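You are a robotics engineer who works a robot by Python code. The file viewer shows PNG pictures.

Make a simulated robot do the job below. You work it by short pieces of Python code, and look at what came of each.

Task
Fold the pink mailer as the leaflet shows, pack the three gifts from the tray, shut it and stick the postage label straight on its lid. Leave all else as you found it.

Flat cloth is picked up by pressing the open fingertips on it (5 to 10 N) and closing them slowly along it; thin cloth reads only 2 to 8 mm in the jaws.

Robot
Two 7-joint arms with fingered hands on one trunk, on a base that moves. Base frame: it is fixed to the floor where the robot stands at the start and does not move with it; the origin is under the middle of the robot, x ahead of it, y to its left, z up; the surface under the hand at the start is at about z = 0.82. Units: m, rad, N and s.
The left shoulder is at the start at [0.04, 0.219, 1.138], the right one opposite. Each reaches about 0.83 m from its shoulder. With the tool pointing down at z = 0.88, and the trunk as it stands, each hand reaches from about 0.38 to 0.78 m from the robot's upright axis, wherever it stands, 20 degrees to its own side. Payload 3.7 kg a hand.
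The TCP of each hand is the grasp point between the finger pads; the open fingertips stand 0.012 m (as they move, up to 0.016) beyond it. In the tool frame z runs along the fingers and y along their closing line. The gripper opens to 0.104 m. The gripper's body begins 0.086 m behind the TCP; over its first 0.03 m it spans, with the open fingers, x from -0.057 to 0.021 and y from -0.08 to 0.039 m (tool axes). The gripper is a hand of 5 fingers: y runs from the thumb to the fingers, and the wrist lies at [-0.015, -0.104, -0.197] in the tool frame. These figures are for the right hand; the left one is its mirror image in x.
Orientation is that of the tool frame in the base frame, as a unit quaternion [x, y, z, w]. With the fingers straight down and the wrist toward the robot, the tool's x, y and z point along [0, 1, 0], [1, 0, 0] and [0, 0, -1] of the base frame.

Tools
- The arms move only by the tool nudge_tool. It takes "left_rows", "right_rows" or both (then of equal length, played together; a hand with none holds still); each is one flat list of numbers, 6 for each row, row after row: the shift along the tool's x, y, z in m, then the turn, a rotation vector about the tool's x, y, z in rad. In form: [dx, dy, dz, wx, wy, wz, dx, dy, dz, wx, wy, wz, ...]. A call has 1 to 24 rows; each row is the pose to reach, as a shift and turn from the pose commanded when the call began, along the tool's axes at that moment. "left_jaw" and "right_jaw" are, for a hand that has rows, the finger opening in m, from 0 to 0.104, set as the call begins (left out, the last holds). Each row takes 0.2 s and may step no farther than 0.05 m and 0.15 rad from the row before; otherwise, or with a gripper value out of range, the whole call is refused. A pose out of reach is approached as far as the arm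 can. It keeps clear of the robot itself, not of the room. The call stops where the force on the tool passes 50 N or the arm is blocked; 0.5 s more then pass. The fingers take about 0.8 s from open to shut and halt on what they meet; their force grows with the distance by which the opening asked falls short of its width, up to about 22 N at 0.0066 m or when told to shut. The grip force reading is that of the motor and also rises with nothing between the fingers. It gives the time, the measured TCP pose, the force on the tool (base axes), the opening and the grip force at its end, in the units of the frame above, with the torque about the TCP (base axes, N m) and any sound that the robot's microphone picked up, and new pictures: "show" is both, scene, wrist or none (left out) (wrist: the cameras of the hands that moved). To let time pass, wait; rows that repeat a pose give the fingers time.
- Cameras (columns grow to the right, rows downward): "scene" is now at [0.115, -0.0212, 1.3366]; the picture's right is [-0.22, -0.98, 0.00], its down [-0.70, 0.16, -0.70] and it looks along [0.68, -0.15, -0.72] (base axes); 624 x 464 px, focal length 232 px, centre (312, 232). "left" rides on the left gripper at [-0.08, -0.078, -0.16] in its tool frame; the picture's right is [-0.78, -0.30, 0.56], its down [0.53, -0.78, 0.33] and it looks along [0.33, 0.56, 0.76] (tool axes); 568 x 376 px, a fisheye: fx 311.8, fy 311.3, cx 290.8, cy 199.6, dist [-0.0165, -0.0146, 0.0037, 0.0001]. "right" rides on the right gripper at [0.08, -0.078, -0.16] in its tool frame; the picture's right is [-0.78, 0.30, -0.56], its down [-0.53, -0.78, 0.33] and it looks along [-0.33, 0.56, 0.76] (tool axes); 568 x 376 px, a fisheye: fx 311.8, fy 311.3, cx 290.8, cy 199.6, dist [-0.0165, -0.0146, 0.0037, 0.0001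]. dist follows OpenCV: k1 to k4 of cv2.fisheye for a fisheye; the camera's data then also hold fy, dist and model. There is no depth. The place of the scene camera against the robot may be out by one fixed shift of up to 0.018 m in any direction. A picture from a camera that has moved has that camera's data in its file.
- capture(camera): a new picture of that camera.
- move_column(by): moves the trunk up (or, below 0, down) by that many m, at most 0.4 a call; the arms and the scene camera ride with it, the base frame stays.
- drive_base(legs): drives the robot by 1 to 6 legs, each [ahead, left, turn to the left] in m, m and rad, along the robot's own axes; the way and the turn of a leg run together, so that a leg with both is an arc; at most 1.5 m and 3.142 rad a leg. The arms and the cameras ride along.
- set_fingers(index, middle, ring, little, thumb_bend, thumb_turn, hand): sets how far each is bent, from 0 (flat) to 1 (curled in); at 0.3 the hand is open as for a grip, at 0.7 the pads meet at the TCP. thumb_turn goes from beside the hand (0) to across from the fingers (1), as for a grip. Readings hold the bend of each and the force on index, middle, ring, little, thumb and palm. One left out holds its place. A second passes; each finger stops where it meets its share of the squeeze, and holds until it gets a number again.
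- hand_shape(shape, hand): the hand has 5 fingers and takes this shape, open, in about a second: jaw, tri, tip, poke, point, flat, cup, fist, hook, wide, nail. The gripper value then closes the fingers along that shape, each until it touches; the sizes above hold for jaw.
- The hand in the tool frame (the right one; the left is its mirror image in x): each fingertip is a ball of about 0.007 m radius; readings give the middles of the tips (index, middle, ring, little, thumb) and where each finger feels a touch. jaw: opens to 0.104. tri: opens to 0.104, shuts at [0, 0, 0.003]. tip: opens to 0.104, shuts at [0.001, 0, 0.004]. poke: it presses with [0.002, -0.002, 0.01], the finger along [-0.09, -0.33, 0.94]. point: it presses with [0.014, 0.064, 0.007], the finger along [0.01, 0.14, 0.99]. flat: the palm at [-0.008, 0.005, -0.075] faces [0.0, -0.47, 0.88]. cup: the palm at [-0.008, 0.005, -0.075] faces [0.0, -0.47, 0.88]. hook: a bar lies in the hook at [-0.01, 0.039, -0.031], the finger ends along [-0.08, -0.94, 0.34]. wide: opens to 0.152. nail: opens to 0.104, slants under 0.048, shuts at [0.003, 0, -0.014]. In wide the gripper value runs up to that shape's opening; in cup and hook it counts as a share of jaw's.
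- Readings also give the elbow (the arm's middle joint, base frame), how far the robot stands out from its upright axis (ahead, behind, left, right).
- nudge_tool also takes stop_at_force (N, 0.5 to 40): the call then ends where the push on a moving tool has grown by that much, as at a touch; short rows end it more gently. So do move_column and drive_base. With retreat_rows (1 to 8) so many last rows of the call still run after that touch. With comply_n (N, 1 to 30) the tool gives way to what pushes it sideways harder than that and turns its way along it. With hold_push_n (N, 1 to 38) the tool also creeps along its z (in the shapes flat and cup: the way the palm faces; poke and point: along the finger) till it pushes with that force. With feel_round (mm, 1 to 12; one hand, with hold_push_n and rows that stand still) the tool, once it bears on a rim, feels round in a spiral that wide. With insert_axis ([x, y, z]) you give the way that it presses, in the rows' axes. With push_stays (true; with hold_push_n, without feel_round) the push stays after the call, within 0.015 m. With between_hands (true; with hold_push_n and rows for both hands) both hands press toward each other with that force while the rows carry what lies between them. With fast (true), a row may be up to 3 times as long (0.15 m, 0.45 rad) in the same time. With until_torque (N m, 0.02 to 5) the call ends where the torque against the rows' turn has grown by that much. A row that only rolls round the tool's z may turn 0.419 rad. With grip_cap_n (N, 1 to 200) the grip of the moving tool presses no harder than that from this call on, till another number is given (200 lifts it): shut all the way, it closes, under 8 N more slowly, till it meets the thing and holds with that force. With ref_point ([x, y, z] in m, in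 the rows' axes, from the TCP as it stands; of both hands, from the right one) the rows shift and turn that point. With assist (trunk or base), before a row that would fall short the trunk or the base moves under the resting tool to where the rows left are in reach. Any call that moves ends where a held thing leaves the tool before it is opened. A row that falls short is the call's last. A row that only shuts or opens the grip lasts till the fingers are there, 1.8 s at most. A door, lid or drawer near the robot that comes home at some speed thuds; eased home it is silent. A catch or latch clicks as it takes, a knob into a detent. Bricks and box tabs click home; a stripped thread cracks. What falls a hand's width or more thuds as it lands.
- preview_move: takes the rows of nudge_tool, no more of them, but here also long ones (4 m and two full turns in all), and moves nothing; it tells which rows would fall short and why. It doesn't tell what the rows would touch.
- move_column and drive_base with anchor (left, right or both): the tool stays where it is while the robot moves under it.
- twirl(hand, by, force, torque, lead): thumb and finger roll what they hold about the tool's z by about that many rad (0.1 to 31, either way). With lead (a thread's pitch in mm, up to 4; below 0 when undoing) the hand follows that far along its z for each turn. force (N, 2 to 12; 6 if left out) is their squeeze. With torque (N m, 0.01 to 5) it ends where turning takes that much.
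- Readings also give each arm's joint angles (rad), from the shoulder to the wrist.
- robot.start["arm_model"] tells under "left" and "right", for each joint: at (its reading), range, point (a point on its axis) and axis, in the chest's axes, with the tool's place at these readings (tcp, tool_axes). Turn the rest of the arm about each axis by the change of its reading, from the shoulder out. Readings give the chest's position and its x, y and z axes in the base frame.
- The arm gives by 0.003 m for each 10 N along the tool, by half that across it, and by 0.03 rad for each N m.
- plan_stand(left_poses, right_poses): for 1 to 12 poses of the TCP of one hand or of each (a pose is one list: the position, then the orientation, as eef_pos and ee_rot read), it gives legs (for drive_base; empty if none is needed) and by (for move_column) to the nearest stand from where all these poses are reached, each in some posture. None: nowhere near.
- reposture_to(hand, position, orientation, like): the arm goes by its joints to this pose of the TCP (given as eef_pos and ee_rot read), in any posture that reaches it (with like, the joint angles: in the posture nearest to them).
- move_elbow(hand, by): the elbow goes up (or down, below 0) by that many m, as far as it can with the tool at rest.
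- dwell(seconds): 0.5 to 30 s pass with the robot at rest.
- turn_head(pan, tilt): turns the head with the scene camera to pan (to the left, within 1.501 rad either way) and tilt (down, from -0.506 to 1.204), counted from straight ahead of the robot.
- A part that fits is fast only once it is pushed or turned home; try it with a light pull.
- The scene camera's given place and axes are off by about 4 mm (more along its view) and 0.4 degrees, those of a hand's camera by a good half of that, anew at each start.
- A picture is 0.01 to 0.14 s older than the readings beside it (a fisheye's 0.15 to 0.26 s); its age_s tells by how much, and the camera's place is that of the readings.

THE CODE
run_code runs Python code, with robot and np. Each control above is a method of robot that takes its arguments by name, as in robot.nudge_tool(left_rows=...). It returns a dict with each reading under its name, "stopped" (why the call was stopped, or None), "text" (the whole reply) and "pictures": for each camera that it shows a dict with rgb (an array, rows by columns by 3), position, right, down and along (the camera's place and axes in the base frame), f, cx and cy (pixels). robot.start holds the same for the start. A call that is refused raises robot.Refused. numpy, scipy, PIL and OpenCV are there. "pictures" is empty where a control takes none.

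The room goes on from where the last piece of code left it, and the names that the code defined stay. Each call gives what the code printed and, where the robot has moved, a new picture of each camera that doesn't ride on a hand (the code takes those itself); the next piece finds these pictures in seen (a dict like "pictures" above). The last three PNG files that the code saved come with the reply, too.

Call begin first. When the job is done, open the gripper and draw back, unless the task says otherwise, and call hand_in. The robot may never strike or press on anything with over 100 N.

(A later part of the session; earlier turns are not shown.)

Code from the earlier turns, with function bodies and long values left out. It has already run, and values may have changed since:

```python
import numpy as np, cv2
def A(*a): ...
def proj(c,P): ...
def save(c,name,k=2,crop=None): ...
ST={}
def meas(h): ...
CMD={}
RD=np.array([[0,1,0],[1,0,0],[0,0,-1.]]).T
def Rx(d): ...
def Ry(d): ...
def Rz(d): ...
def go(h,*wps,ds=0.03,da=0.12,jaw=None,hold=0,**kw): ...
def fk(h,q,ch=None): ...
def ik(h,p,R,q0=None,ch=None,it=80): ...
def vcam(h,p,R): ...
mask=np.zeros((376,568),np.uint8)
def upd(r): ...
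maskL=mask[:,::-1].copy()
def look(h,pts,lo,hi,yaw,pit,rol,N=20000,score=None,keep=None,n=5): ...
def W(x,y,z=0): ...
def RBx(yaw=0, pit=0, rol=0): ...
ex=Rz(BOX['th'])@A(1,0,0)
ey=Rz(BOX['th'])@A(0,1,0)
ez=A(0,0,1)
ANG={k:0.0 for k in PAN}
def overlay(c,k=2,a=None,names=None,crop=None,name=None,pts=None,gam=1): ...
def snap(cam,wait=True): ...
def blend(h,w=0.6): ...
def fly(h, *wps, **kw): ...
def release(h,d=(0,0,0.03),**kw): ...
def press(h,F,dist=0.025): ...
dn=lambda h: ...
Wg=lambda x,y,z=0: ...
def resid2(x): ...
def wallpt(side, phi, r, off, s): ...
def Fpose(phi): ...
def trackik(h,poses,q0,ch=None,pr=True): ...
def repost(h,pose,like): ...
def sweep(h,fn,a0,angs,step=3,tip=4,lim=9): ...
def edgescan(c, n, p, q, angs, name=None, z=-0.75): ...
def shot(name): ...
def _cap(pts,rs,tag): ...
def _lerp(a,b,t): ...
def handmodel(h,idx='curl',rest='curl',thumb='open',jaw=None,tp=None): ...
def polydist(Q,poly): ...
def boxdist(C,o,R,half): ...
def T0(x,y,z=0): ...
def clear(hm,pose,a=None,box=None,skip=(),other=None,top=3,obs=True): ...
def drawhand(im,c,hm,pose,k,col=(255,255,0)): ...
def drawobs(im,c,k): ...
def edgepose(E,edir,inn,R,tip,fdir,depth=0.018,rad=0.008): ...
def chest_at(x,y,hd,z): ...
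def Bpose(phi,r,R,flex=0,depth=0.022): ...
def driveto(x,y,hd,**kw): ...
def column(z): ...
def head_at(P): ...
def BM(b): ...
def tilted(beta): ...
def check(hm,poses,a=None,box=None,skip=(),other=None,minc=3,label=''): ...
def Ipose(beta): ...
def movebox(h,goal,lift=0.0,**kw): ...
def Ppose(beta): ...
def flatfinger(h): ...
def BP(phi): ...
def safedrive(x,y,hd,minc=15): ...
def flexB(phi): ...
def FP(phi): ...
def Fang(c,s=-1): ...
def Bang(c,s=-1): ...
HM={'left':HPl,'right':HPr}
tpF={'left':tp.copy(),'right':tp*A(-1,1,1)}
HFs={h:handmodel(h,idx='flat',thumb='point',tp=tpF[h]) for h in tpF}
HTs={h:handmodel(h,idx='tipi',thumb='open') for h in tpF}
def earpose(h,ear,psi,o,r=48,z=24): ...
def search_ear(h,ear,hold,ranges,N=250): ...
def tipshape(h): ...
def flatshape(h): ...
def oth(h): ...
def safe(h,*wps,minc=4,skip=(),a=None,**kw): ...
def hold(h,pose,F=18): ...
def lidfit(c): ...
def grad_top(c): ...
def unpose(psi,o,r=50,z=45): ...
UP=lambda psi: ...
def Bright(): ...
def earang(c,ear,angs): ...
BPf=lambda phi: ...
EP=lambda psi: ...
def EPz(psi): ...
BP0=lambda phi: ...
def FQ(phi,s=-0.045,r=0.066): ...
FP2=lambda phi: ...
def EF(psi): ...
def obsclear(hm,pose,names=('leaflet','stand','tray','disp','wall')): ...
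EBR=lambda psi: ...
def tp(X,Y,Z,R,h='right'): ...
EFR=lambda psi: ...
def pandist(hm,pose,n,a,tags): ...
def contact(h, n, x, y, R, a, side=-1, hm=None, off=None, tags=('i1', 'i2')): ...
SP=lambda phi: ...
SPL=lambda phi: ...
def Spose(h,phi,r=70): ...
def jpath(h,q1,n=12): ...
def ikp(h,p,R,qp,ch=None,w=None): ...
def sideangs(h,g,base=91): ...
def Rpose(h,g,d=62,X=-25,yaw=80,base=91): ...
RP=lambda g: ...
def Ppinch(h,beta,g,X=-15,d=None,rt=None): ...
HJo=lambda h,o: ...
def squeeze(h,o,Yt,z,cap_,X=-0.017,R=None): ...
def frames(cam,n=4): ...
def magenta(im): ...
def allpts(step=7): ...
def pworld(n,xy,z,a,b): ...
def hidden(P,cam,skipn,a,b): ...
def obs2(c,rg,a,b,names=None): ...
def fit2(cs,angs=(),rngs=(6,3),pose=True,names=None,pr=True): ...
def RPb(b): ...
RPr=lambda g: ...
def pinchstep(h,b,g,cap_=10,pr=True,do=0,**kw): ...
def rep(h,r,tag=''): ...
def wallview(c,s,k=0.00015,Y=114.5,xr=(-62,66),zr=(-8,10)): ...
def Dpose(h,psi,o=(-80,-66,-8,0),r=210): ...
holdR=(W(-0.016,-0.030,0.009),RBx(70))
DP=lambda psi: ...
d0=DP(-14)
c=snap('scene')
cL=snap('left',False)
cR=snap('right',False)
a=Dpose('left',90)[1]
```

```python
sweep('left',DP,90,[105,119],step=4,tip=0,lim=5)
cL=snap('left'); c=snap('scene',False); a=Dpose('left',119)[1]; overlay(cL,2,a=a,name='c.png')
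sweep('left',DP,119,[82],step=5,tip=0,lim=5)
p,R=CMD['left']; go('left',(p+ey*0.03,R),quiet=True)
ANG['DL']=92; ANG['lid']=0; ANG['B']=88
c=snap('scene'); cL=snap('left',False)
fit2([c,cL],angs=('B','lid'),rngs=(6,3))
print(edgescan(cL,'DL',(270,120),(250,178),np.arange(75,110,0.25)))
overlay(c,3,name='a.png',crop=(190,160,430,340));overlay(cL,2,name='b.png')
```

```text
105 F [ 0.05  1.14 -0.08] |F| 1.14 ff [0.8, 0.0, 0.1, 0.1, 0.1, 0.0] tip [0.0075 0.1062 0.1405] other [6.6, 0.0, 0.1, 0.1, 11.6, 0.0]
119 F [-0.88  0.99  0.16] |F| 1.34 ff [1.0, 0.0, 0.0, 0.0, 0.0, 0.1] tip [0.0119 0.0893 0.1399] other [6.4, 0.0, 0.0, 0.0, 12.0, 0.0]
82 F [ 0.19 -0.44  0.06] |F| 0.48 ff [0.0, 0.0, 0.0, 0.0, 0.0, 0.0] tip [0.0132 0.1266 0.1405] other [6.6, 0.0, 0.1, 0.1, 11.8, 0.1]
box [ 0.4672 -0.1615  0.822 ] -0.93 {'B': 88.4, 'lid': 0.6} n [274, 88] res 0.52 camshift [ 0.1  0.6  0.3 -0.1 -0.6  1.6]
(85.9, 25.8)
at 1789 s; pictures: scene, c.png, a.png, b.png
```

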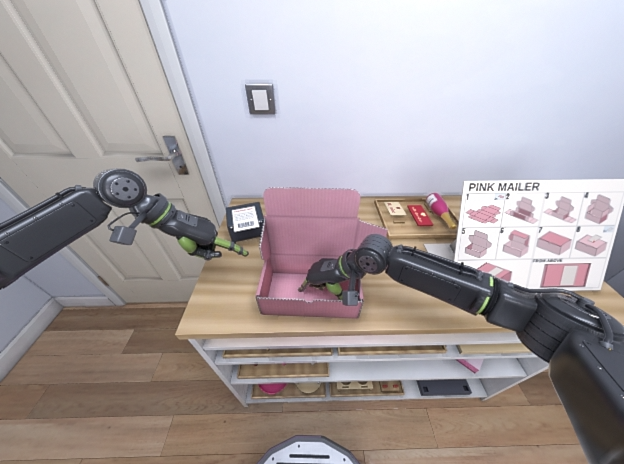

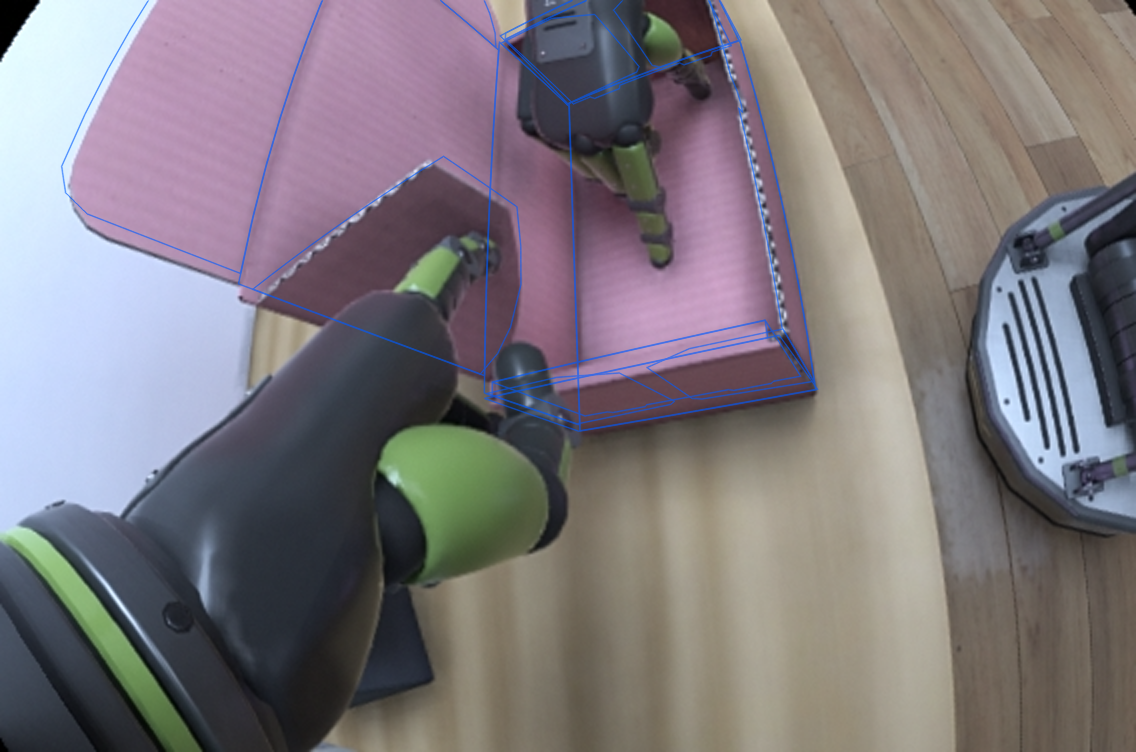

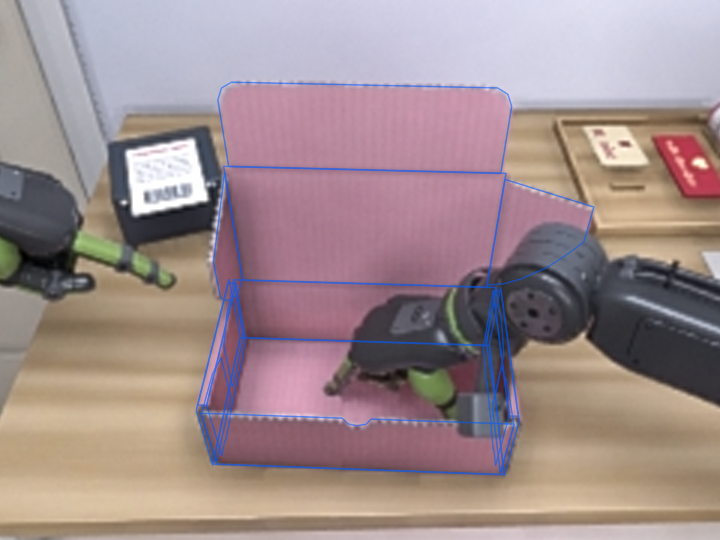

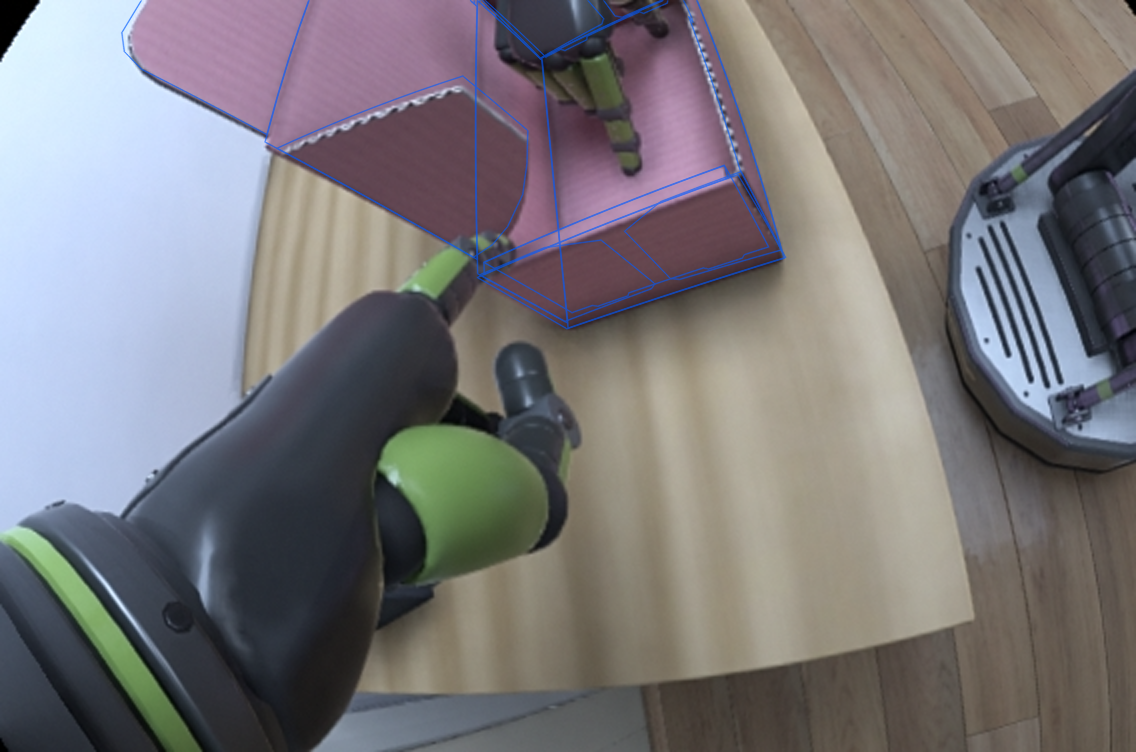

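```python
go('left',DP(82),quiet=True)
sweep('left',DP,82,[124],step=4,tip=0,lim=5)
sweep('left',DP,124,[84],step=5,tip=0,lim=5)
p,R=CMD['left']; go('left',(p+ey*0.03,R),quiet=True); ANG['DL']=95
safe('left',(W(-0.12,0.27,0.17),RBx(-60)),minc=8)
release('right',(0,0,0.035))
p,R=CMD['right']
safe('right',(p+ez*0.10-ex*0.01,R),(W(-0.10,-0.28,0.17),RBx(70)),minc=3)
tipshape('left'); flatshape('right')
c=snap('scene'); cL=snap('left',False); cR=snap('right',False)
fit2([c,cL,cR],angs=('B','lid'),rngs=(6,3))
print(edgescan(c,'DL',(270,120),(250,178),np.arange(75,110,0.25)),edgescan(cR,'DL',(270,120),(250,178),np.arange(75,110,0.25)))
for yw in (-40,-50,-60):
    hp=(W(-0.010,0.020,0.009),RBx(yw)); a=dict(ANG); a['lid']=5; a['B']=92; print(yw,clear(HTs['left'],hp,a,skip=[('i','base'),('t','base'),('i','table'),('t','table')],top=4))
overlay(c,3,name='a.png',crop=(190,160,430,340));overlay(cR,2,name='b.png')
```

```text
124 F [-0.55  0.59 -0.06] |F| 0.81 ff [1.1, 0.1, 0.0, 0.0, 0.0, 0.1] tip [0.0198 0.0862 0.1414] other [6.0, 0.1, 0.0, 0.0, 12.3, 0.0]
84 F [-0.12 -0.26  0.06] |F| 0.29 ff [0.0, 0.0, 0.0, 0.1, 0.1, 0.0] tip [0.0132 0.1232 0.1428] other [6.4, 0.1, 0.1, 0.1, 12.1, 0.0]
right [ 0.01    0.0921 -0.0193] [ 0.0069  0.0194 -0.0143]
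box [ 0.4672 -0.162   0.822 ] -1.28 {'B': 89.8, 'lid': -1.2} n [296, 225, 246] res 0.5 camshift [-0.   0.   0.2 -0.8 -1.5  4.8  2.   1.3  0.9]
(93.2, 13.6) (95.7, 5.9)
-40 [(3.8, 't3', 'F'), (6.0, 'wrist0', 'DL'), (24.6, 'i2', 'B'), (25.7, 'l0', 'lid')]
-50 [(-6.1, 'wrist0', 'DL'), (11.1, 't3', 'F'), (23.0, 'l0', 'lid'), (24.7, 'l0', 'B')]
-60 [(-16.9, 'wrist0', 'DL'), (19.5, 't3', 'F'), (21.5, 'l0', 'lid'), (23.2, 'l0', 'B')]
at 1816 s; pictures: scene, a.png, b.png
```

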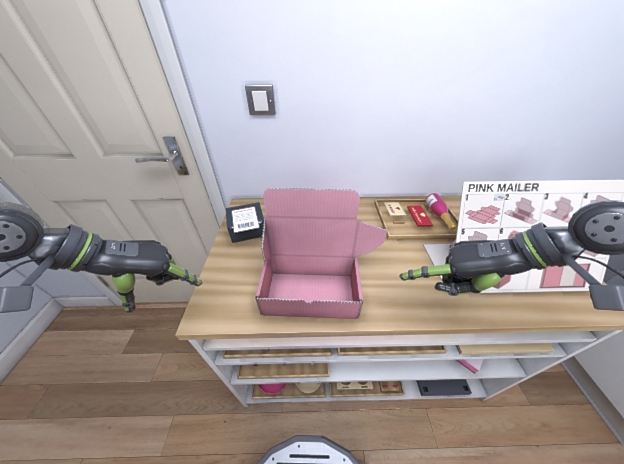

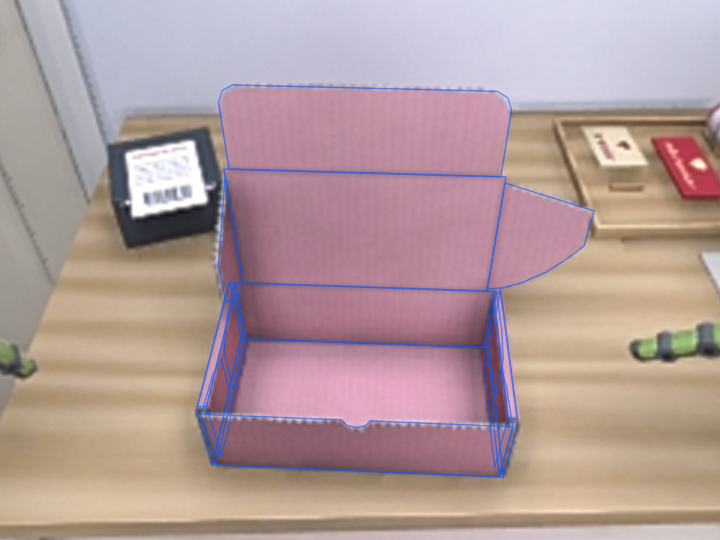

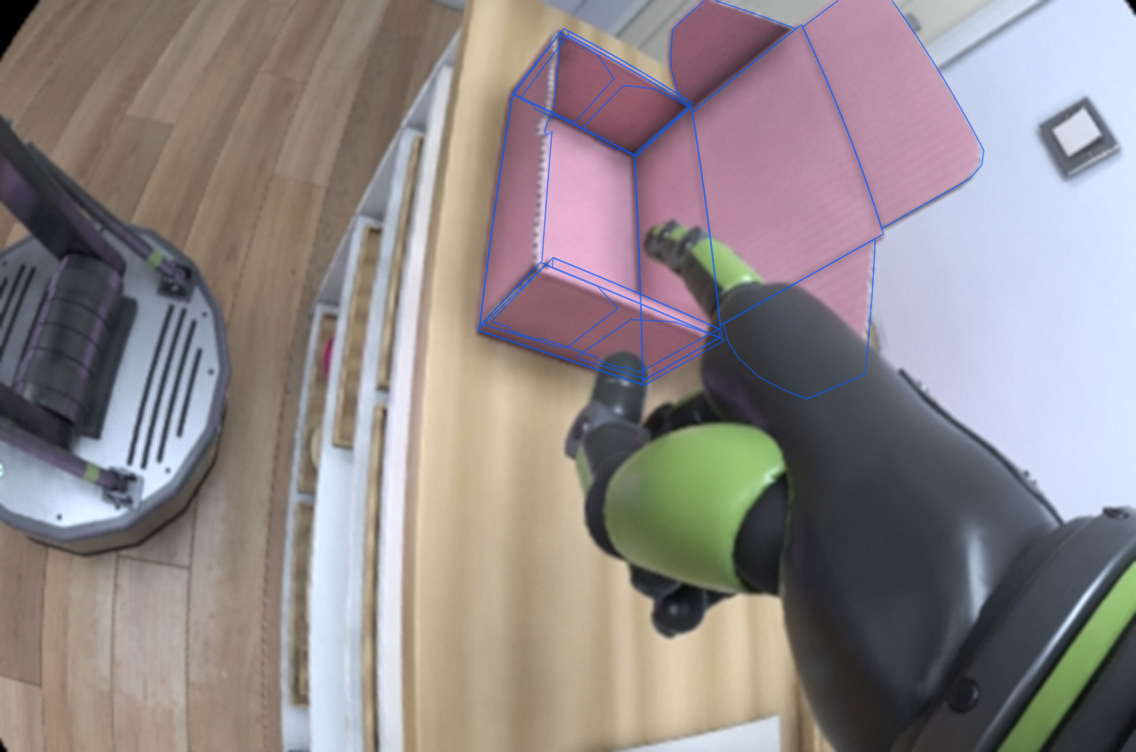

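```python
upd(robot.dwell(seconds=0.5)); t=np.array(ST['right_fingertips']); print(t); tpF['right']=t; HFs['right']=handmodel('right',idx='flat',thumb='point',tp=t); HM['right']=HFs['right']
ANG['DL']=94
sk=[('i','base'),('t','base'),('i','table'),('t','table')]
DS=[Dpose('right',p) for p in (30,125)]
out=[]
for yw in (-35,-45,-55,-65):
  for Y in (-0.03,-0.02,-0.01,0,0.01):
    for X in (-0.012,-0.004):
      for pit in (0,):
        hp=(W(X,Y,0.009),RBx(yw,pit)); m=min(clear(HTs['left'],hp,a,skip=sk,other=(HFs['right'],pose),top=1)[0] for pose,a in DS); out.append((m,yw,X,Y))
out.sort(reverse=True); print(out[:5])
```

```text
[[ 0.0122  0.0964 -0.0255]
 [-0.0085 -0.0111 -0.0544]
 [-0.0227 -0.0185 -0.0516]
 [-0.032  -0.0154 -0.022 ]
 [ 0.0143  0.0347 -0.0312]]
[((16.2, 'l0', 'lid'), -55, -0.004, -0.03), ((13.3, 't3', 'F'), -45, -0.004, -0.01), ((13.3, 't3', 'F'), -45, -0.004, -0.02), ((13.3, 't3', 'F'), -45, -0.004, -0.03), ((13.1, 't3', 'F'), -55, -0.012, -0.02)]
at 1819 s; pictures: scene
```

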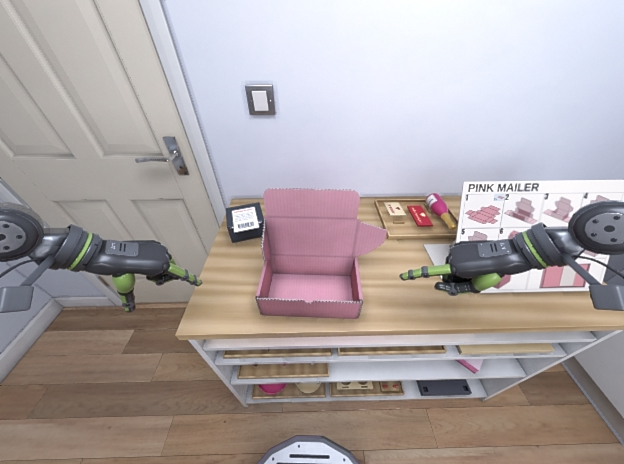

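```python
go('right',CMD['right'],hold=3,quiet=True,grip_cap_n=200); upd(robot.dwell(seconds=1.0))
t=np.array(ST['right_fingertips']); print(t); tpF['right']=t; HFs['right']=handmodel('right',idx='flat',thumb='point',tp=t); HM['right']=HFs['right']
holdL=(W(-0.006,-0.022,0.009),RBx(-52))
safe('left',(W(-0.13,0.10,0.15),RBx(-55)),(W(-0.07,-0.022,0.14),RBx(-52)),minc=10)
hold('left',holdL,18)
DPr=lambda psi: Dpose('right',psi)[0]
d0=DPr(-14); W1=[(d0[0]-ey*0.05-ex*0.07,d0[1]),(d0[0]-ey*0.04,d0[1]),d0]; print([obsclear(HFs['right'],w) for w in W1])
safe('right',*W1,minc=5)
sweep('right',DPr,-14,[15,35,60,90,108,124],step=4,tip=0,lim=5)
sweep('right',DPr,124,[84],step=5,tip=0,lim=5)
p,R=CMD['right']; go('right',(p-ey*0.03,R),quiet=True); ANG['DR']=94
c=snap('scene'); cR=snap('right',False)
fit2([c,cR],angs=('B','lid'),rngs=(6,3))
print(edgescan(c,'DR',(270,-120),(250,-178),np.arange(75,110,0.25)),edgescan(cR,'DR',(270,-120),(250,-178),np.arange(75,110,0.25)))
overlay(c,3,name='a.png',crop=(190,160,430,340));overlay(cR,2,name='b.png')
```

```text
[[ 0.0122  0.0964 -0.0255]
 [-0.0083 -0.0069 -0.0567]
 [-0.0257 -0.0093 -0.0633]
 [-0.0292 -0.0183 -0.0395]
 [ 0.0122  0.0372 -0.0343]]
L p=[ 0.4627 -0.1826  0.8315] err=[ 2.2 -1.1 10.2] ang=0.002 F=[0.2, -0.2, 1.2] T=[0.05, 0.03, 0.03] open=0.0975 ff=[0.4, 0.0, 0.0, 0.0, 0.9, 0.1]
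  >> ['left: [[-0.0005, 0.0583, 0.0084], -, -, -, [0.0, -0.0595, 0.0084]]', 'stopped in row 11 (left hand): FORCEhe tool got']
L p=[ 0.4635 -0.1852  0.8304] err=[ 0.8 -2.6 -1.1] ang=0.017 F=[0.1, -1.0, 18.4] T=[-0.02, 0.03, 0.03] open=0.0965 ff=[9.5, 0.0, 0.0, 0.1, 9.1, 0.0] meanF=[0.03, -0.81, 15.29]
  >> ['left: [[-0.0021, 0.0598, 0.0086], -, -, -, [0.0, -0.0617, 0.006]]']
[(61.8, 'leaflet'), (36.7, 'leaflet'), (59.9, 'leaflet')]
15 F [ 1.42 -0.7  -0.09] |F| 1.58 ff [1.2, 0.1, 0.0, 0.1, 0.1, 0.1] tip [ 0.0587 -0.1669  0.1418] other [14.8, 0.0, 0.0, 0.0, 2.9, 0.0]
35 F [ 1.56 -1.7  -0.63] |F| 2.39 ff [1.9, 0.0, 0.1, 0.1, 0.1, 0.0] tip [ 0.033  -0.1594  0.1382] other [15.0, 0.1, 0.0, 0.0, 3.1, 0.1]
60 F [ 1.16 -1.16 -0.13] |F| 1.65 ff [1.4, 0.0, 0.0, 0.1, 0.1, 0.1] tip [ 0.0194 -0.1474  0.1351] other [15.1, 0.1, 0.0, 0.1, 2.2, 0.1]
90 F [-0.2  -1.31  0.17] |F| 1.34 ff [1.2, 0.1, 0.0, 0.0, 0.1, 0.0] tip [ 0.0203 -0.1204  0.144 ] other [15.7, 0.1, 0.0, 0.1, 2.3, 0.0]
108 F [-0.55 -1.14 -0.17] |F| 1.28 ff [1.7, 0.0, 0.0, 0.1, 0.1, 0.0] tip [ 0.0217 -0.1031  0.1468] other [14.8, 0.0, 0.0, 0.0, 3.0, 0.1]
124 F [-0.75 -1.18 -0.05] |F| 1.4 ff [1.3, 0.0, 0.1, 0.0, 0.1, 0.1] tip [ 0.0177 -0.0815  0.1465] other [14.5, 0.1, 0.0, 0.0, 3.2, 0.0]
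84 F [-0.29  0.35  0.12] |F| 0.47 ff [0.0, 0.0, 0.0, 0.0, 0.1, 0.0] tip [ 0.0118 -0.1273  0.1398] other [14.7, 0.1, 0.0, 0.0, 2.9, 0.0]
box [ 0.4655 -0.1628  0.822 ] -1.29 {'B': 84.4, 'lid': 1.3} n [241, 146] res 0.53 camshift [-1.5 -0.2  0.2  1.5  0.2 -0.5]
(88.3, 10.4) (86.7, 36.5)
at 1862 s; pictures: scene, a.png, b.png
```

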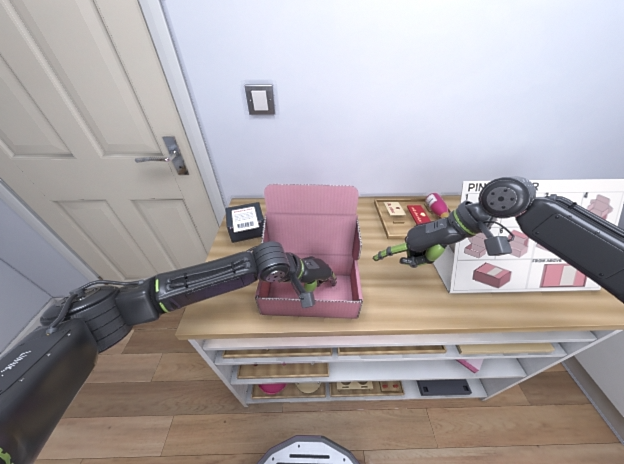

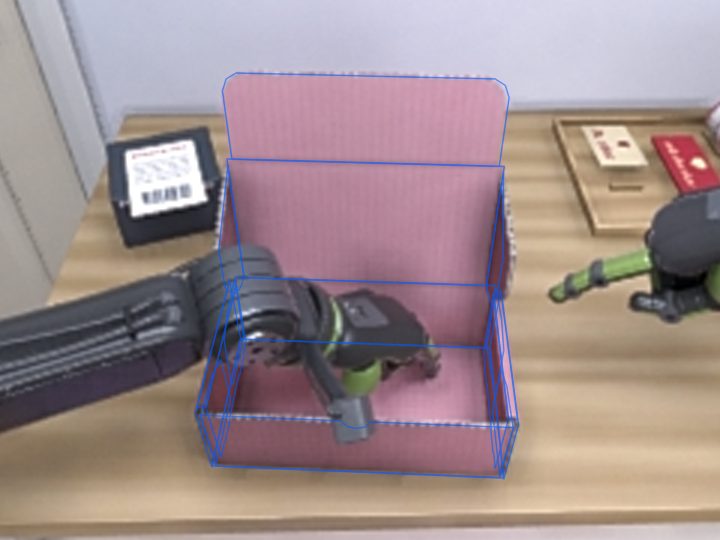

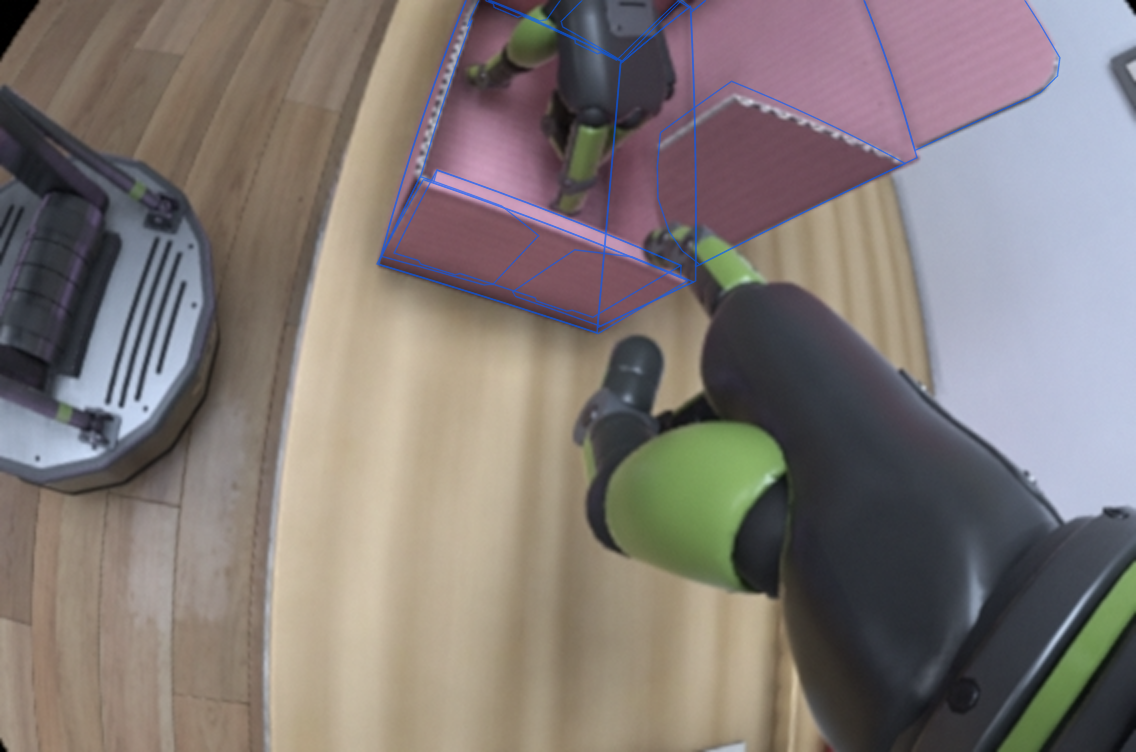

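```python
def Dpose2(h,psi,r=212):
    n='DL' if h=='left' else 'DR'; s=1 if h=='left' else -1
    a=dict(ANG); a[n]=psi; R=RBx(s*-68,-8,0); d=np.interp(psi,[85,128],[52,64])
    return contact(h,n,r,s*(111+d),R,a,hm=HFs[h]),a
DP2=lambda psi: Dpose2('right',psi)[0]
ANG['DR']=88
print(clear(HFs['right'],DP2(126),Dpose2('right',126)[1],other=oth('right')),clear(HTs['left'],meas('left'),Dpose2('right',126)[1],skip=sk))
go('right',DP2(80),quiet=True,ds=0.012)
sweep('right',DP2,80,[110,125],step=4,tip=0,lim=5)
sweep('right',DP2,125,[84],step=5,tip=0,lim=5)
p,R=CMD['right']; go('right',(p-ey*0.03,R),quiet=True); ANG['DR']=94
c=snap('scene'); cR=snap('right',False)
fit2([c,cR],angs=('B','lid'),rngs=(6,3))
print(edgescan(c,'DR',(270,-120),(250,-178),np.arange(75,110,0.25)),edgescan(cR,'DR',(270,-120),(250,-178),np.arange(75,110,0.25)))
overlay(c,3,name='a.png',crop=(190,160,430,340));overlay(cR,2,name='b.png')
```

```text
[(0.0, 'i2', 'DR'), (49.2, 'i2', 'lid'), (51.7, 'i2', 'otherhand')] [(20.9, 't3', 'F'), (25.6, 'l0', 'B'), (28.7, 'l0', 'lid')]
110 F [-0.09 -0.88 -0.36] |F| 0.96 ff [0.9, 0.0, 0.0, 0.1, 0.0, 0.0] tip [ 0.0205 -0.0975  0.1476] other [15.2, 0.0, 0.0, 0.1, 2.2, 0.0]
125 F [-0.49 -0.66  0.25] |F| 0.86 ff [0.9, 0.0, 0.0, 0.1, 0.0, 0.1] tip [ 0.0193 -0.0841  0.1445] other [15.4, 0.0, 0.1, 0.0, 2.3, 0.0]
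84 F [-0.02  0.01  0.13] |F| 0.13 ff [0.1, 0.1, 0.0, 0.1, 0.0, 0.1] tip [ 0.03   -0.1282  0.1454] other [15.3, 0.1, 0.0, 0.1, 2.2, 0.1]
box [ 0.4664 -0.1633  0.822 ] -1.96 {'B': 85.5, 'lid': -0.7} n [250, 145] res 0.63 camshift [-0.6 -0.6 -0.   0.6  0.6  0.4]
(96.9, 10.7) (90.2, 33.9)
at 1876 s; pictures: scene, a.png, b.png
```

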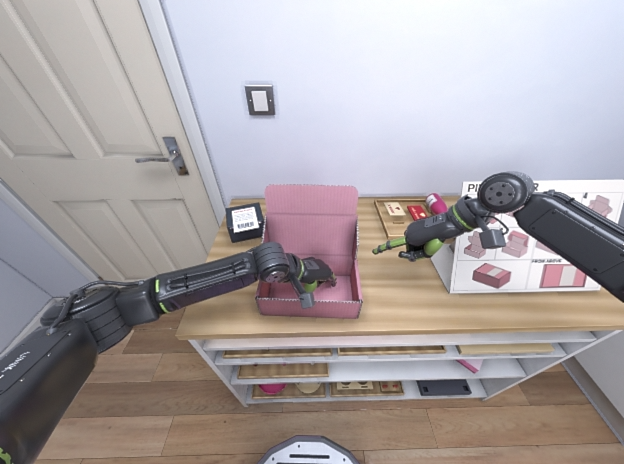

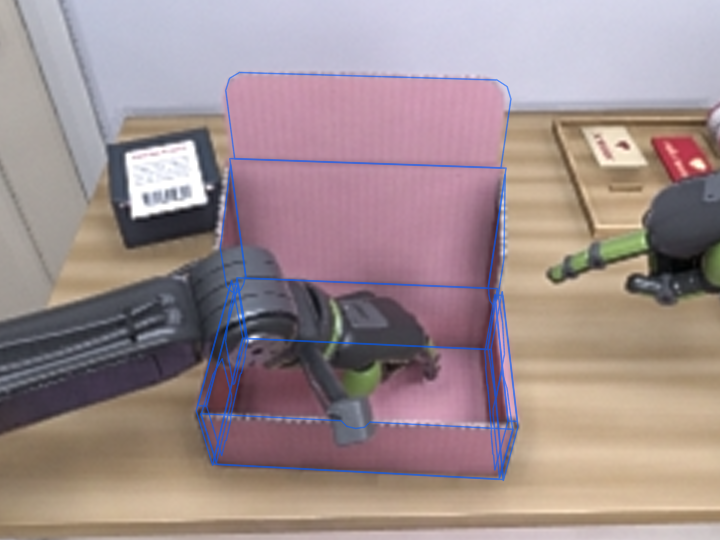

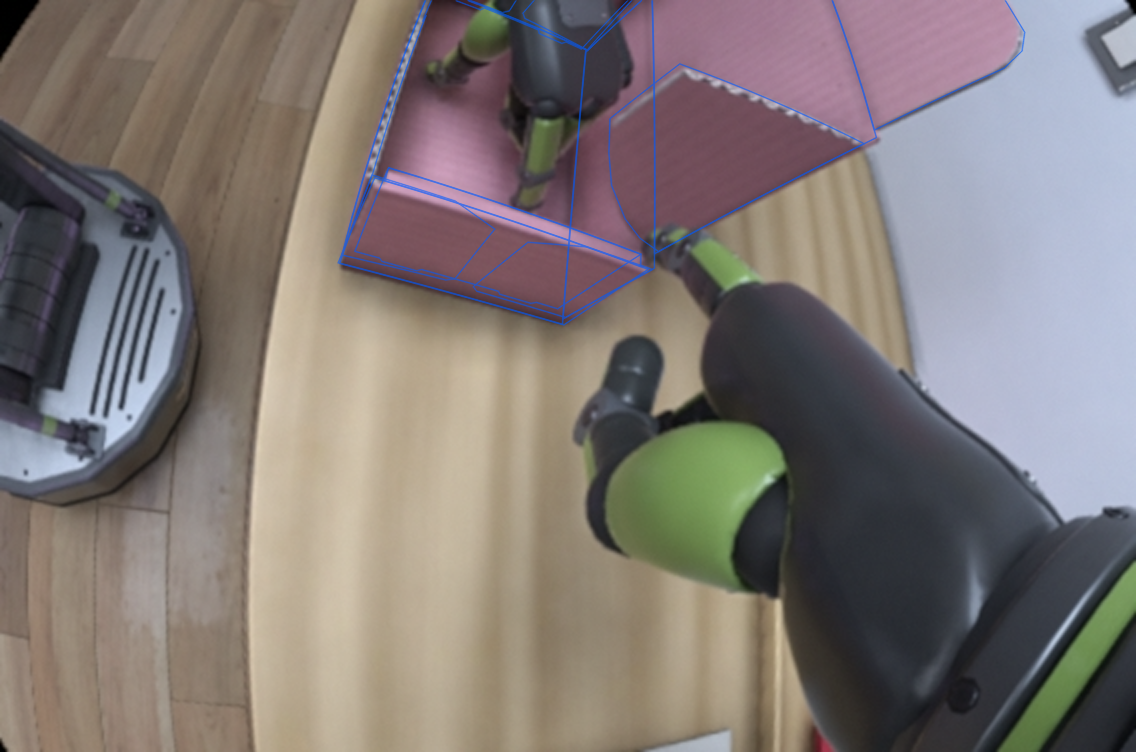

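```python
ANG['DR']=93
def armpts(h,q=None,ch=None):
    pts=fk(h,np.array(ST[h+'_joint angles']) if q is None else q,ch)[2]; S=[]
    for a,b,r0,r1,t in((pts[5],pts[3],0.048,0.058,'fore'),(pts[3],pts[1],0.065,0.065,'upper')):
        for s in np.linspace(0,1,12): S.append((*(a+(b-a)*s),r0+(r1-r0)*s,t))
    return np.array([s[:3] for s in S]),np.array([s[3] for s in S]),np.array([s[4] for s in S])
def armclear(h,q=None,ch=None,a=None,top=1): return clear(armpts(h,q,ch),(A(0,0,0),np.eye(3)),a,top=top)
release('left',(0,0,0.035))
p,R=CMD['left']
safe('left',(p+ez*0.10-ex*0.02,R),(W(-0.13,0.08,0.16),RBx(-55)),(W(-0.15,0.28,0.14),RBx(-55)),minc=3)
safe('right',(W(-0.06,-0.27,0.19),RBx(50)),minc=8)
upd(robot.hand_shape(shape='jaw',hand='right')); go('right',CMD['right'],jaw=0.06,hold=3,quiet=True); HM['right']=HJo('right',0.06)
print(armclear('right',top=3),ST['stands out'])
head_at(T0(0.15,-0.3,0))
c=frames('scene',3); cL=snap('left',False); cR=snap('right',False)
fit2([c,cL,cR],angs=('B','lid'),rngs=(6,3))
save(c,'a.png',2)
TP=[T0(x,y,0.02) for x in (0.10,0.31) for y in(-0.22,-0.49)]
res=look('right',TP,(0.45,-0.50,0.95),(0.72,-0.30,1.15),(-60,40),(-50,10),(-30,30),N=6000,keep=lambda p,R:True,n=8)
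for p,R in res: print(clear(HM['right'],(p,R),top=1),armclear('right',ik('right',p,R)[0]))
```

```text
[(268.2, 'fore', 'leaflet'), (297.8, 'fore', 'DR'), (299.4, 'fore', 'T')] [0.486, 0.336, 0.603, 0.596]
box [ 0.4655 -0.1623  0.822 ] -1.21 {'B': 84.7, 'lid': 0.4} n [259, 175, 209] res 0.45 camshift [ 2.7  0.8  0.1 -1.  -2.3  4.3 -0.   0.   1.6]
0.34 [ 0.6928 -0.4953  0.9523] [-37.  -7. -18.] [ 1.422   0.223  -1.2587  0.4925  0.4641 -1.3338  0.896 ] [ 0.6947 -0.3379  1.0684]
0.352 [ 0.7134 -0.471   0.951 ] [-40. -24. -14.] [ 1.3076  0.2177 -1.2228  0.6702  0.1008 -1.3497  1.2313] [ 0.692  -0.2993  1.0425]
0.364 [ 0.7052 -0.4826  0.994 ] [-52. -22. -14.] [ 1.466   0.0296 -1.252   0.258   0.1968 -1.3678  1.2147] [ 0.7218 -0.3136  1.0911]
0.366 [ 0.6933 -0.4562  0.9649] [-41. -39. -21.] [ 1.226   0.1721 -1.2526  0.7596 -0.2207 -1.546   1.3631] [ 0.6768 -0.2662  1.0089]
0.369 [ 0.6964 -0.4955  1.0091] [-39. -23. -22.] [ 1.413   0.2632 -1.2727  0.7221  0.1837 -1.4913  1.0703] [ 0.6901 -0.3166  1.0879]
0.374 [ 0.6456 -0.4899  0.9682] [-53. -17.  -4.] [ 1.2701  0.4928 -1.1771  1.1742  0.2781 -1.6616  1.4174] [ 0.6456 -0.3392  1.093 ]
0.375 [ 0.6786 -0.4959  1.0168] [-35. -26. -27.] [ 1.3747  0.3444 -1.2867  0.9341  0.1082 -1.5936  1.0612] [ 0.6661 -0.3106  1.0781]
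0.379 [ 0.6762 -0.4662  1.    ] [-29. -49. -26.] [ 1.13    0.3717 -1.2195  1.1576 -0.4229 -1.5787  1.2873] [ 0.6287 -0.2768  1.0129]
[(55.7, 'palm0', 'leaflet')] [(75.3, 'fore', 'T')]
[(34.7, 'wrist0', 'T')] [(23.8, 'fore', 'T')]
[(54.6, 'l0', 'leaflet')] [(29.6, 'fore', 'T')]
[(-12.6, 'wrist0', 'T')] [(-26.3, 'fore', 'T')]
[(50.2, 'l0', 'leaflet')] [(45.9, 'fore', 'T')]
[(10.3, 'l0', 'leaflet')] [(50.7, 'fore', 'T')]
[(34.9, 'wrist0', 'T')] [(28.6, 'fore', 'T')]
[(-9.1, 'wrist0', 'DR')] [(-15.3, 'fore', 'DR')]
at 1889 s; pictures: scene, a.png
```

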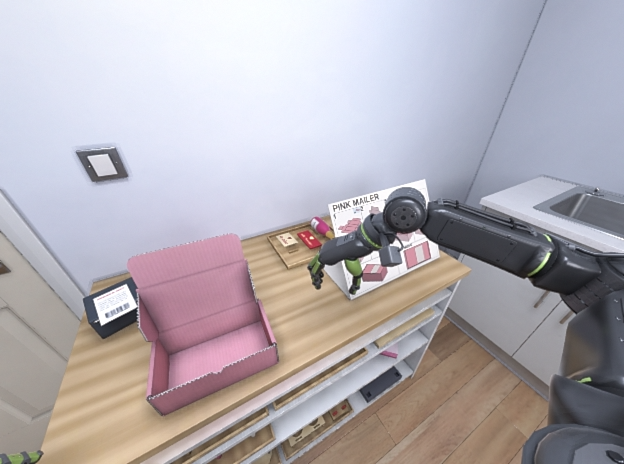

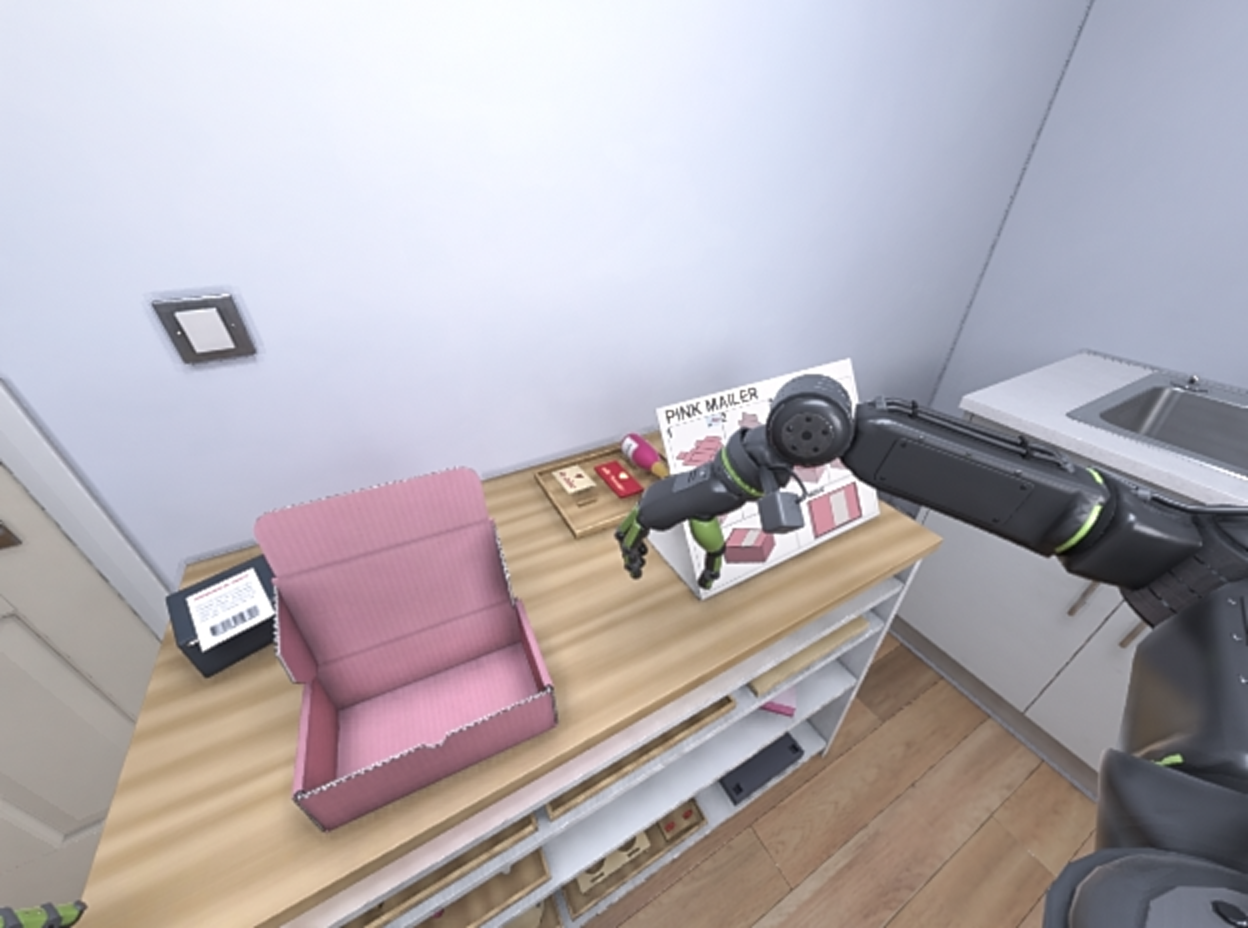

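```python
def basering(c,k=2,rs=(0.22,0.26,0.30),zs=(0.0,0.25)):
    im=cv2.resize(c['rgb'],None,fx=k,fy=k,interpolation=cv2.INTER_CUBIC); x,y,hd=ST['robot x, y, heading']; t=np.linspace(0,2*np.pi,120)
    for z,col in zip(zs,((255,0,0),(0,255,0))):
        for r_ in rs:
            P=np.c_[x+r_*np.cos(t),y+r_*np.sin(t),np.full_like(t,z)]; uv=(proj(c,P)+0.5)*k-0.5; cv2.polylines(im,[np.round(uv).astype(np.int32)],False,col,1,cv2.LINE_AA)
    for z,col in ((0,(0,0,255)),(0.82,(255,255,0))):
        P=np.array([T0(-0.225,s,z-0.82) for s in np.linspace(-0.88,0.38,40)]); uv=(proj(c,P)+0.5)*k-0.5; cv2.polylines(im,[np.round(uv).astype(np.int32)],False,col,1,cv2.LINE_AA)
    return im
save(basering(cL),'a.png',1); save(basering(cR),'b.png',1); print(robot.start['stands out'],robot.start['left_eef_pos'])
```

```text
[0.642, 0.359, 0.476, 0.553] [0.5664, 0.1668, 1.0816]
at 1889 s; pictures: a.png, b.png
```

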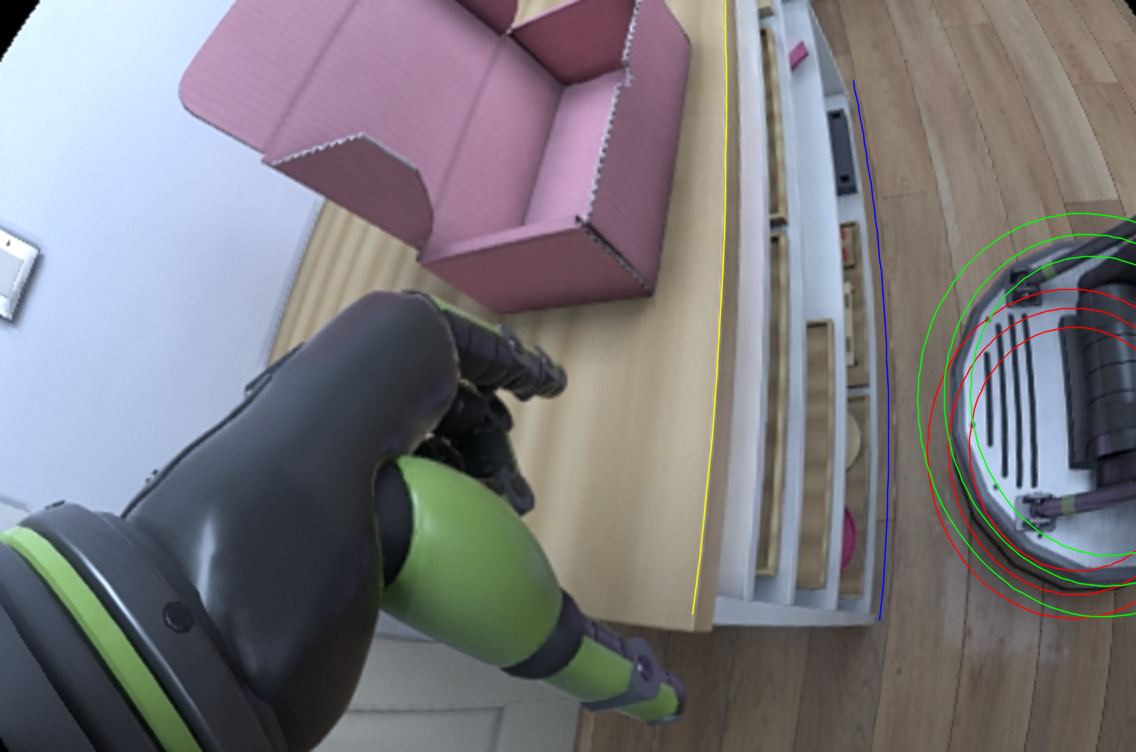

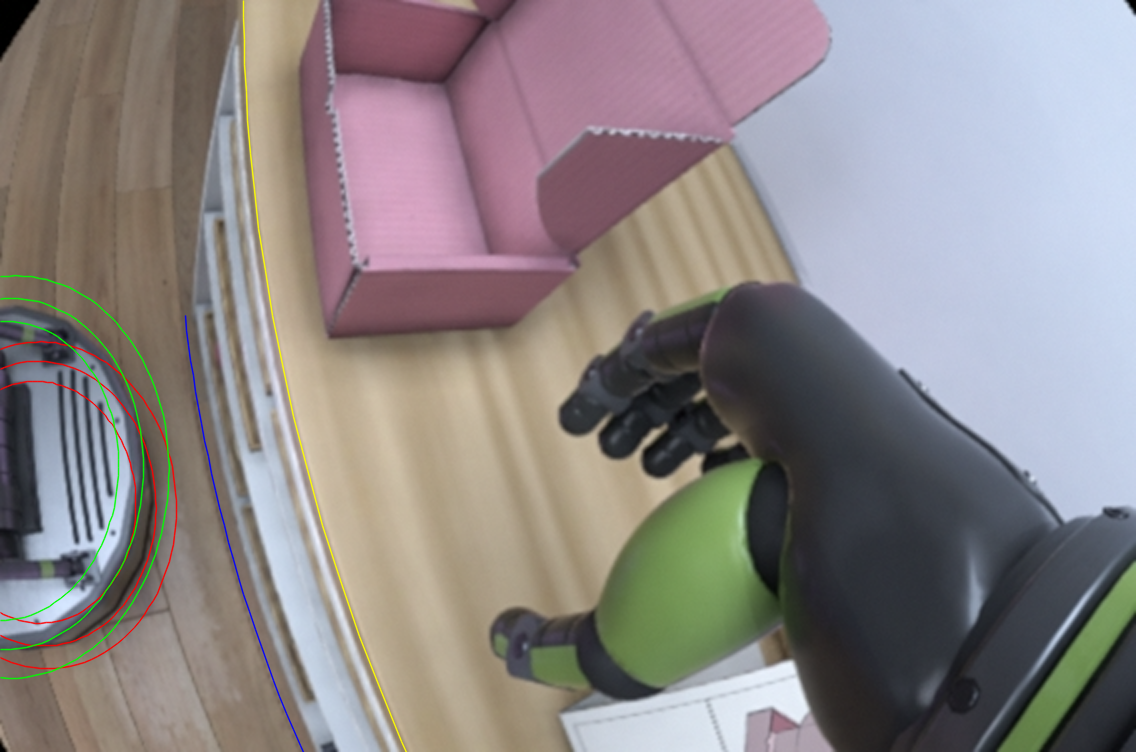

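```python
safedrive(0.045,-0.185,0,minc=20)
def looksafe(h,pts,lo,hi,yaw,pit,rol,N=8000,n=6,minh=35,mina=45,score=None,seed=1):
    m=mask if h=='right' else maskL; out=[]; rng=np.random.default_rng(seed); pts=np.array(pts)
    for i in range(N):
        p=rng.uniform(lo,hi); e=(rng.uniform(*yaw),rng.uniform(*pit),rng.uniform(*rol)); R=Rz(e[0])@Ry(e[1])@Rx(e[2])@RD
        c=vcam(h,p,R); uv=proj(c,pts)
        if uv.min()<15 or uv[:,0].max()>550 or uv[:,1].max()>360: continue
        if m[uv[:,1].astype(int),uv[:,0].astype(int)].any(): continue
        out.append((score(c) if score else np.linalg.norm(c['position']-pts.mean(0)),p,R,e))
    out.sort(key=lambda x:x[0]); res=[]
    for s,p,R,e in out[:200]:
        w=clear(HM[h],(p,R),top=1)[0]
        if w[0]<minh: continue
        q,er=ik(h,p,R)
        if er>1e-3 or q[3]<0.55: continue
        wa=armclear(h,q)[0]
        if wa[0]<mina: continue
        res.append((p,R)); print(round(s,3),p,np.round(e),np.round(q,2),vcam(h,p,R)['position'],w,wa)
        if len(res)>=n: break
    return res
TP=[T0(x,y,0.02) for x in (0.12,0.30) for y in(-0.23,-0.48)]
res=looksafe('right',TP,(0.55,-0.55,0.93),(0.80,-0.33,1.12),(-60,30),(-45,20),(-35,30),N=12000)
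```

```text
left (92.7, 'i2', 'L')
right (98.2, 'l2', 'leaflet')
base [0.0467, -0.1919, 0.003] []
0.276 [ 0.732  -0.5487  0.9321] [-41. -24. -17.] [ 1.21  0.43 -1.21  0.98  0.09 -1.48  1.23] [ 0.7202 -0.3737  1.0187] (57.4, 'wrist0', 'leaflet') (65.2, 'fore', 'leaflet')
0.3 [ 0.7312 -0.5389  0.9473] [-54.  -9.  -6.] [ 1.34  0.4  -1.19  0.81  0.41 -1.51  1.28] [ 0.7499 -0.3989  1.0826] (42.0, 'wrist0', 'leaflet') (54.9, 'fore', 'leaflet')
0.301 [ 0.7107 -0.5373  0.9395] [-45. -13. -11.] [ 1.27  0.5  -1.2   1.06  0.35 -1.55  1.24] [ 0.7131 -0.3835  1.0604] (37.4, 'wrist0', 'leaflet') (61.4, 'fore', 'leaflet')
0.301 [ 0.7665 -0.5431  0.9659] [-28. -12. -22.] [ 1.39  0.33 -1.25  0.67  0.38 -1.28  0.83] [ 0.7409 -0.3767  1.0656] (64.3, 'wrist0', 'leaflet') (58.7, 'fore', 'leaflet')
0.301 [ 0.7456 -0.54    0.9726] [-23. -23. -30.] [ 1.27  0.46 -1.25  1.05  0.1  -1.41  0.96] [ 0.7018 -0.3591  1.0326] (58.7, 'wrist0', 'leaflet') (74.1, 'fore', 'leaflet')
0.306 [ 0.7177 -0.5265  0.9432] [-32. -12. -24.] [ 1.31  0.44 -1.27  0.99  0.34 -1.52  0.99] [ 0.7071 -0.3565  1.0394] (59.6, 'palm0', 'leaflet') (74.6, 'fore', 'leaflet')
at 1891 s; pictures: scene
```

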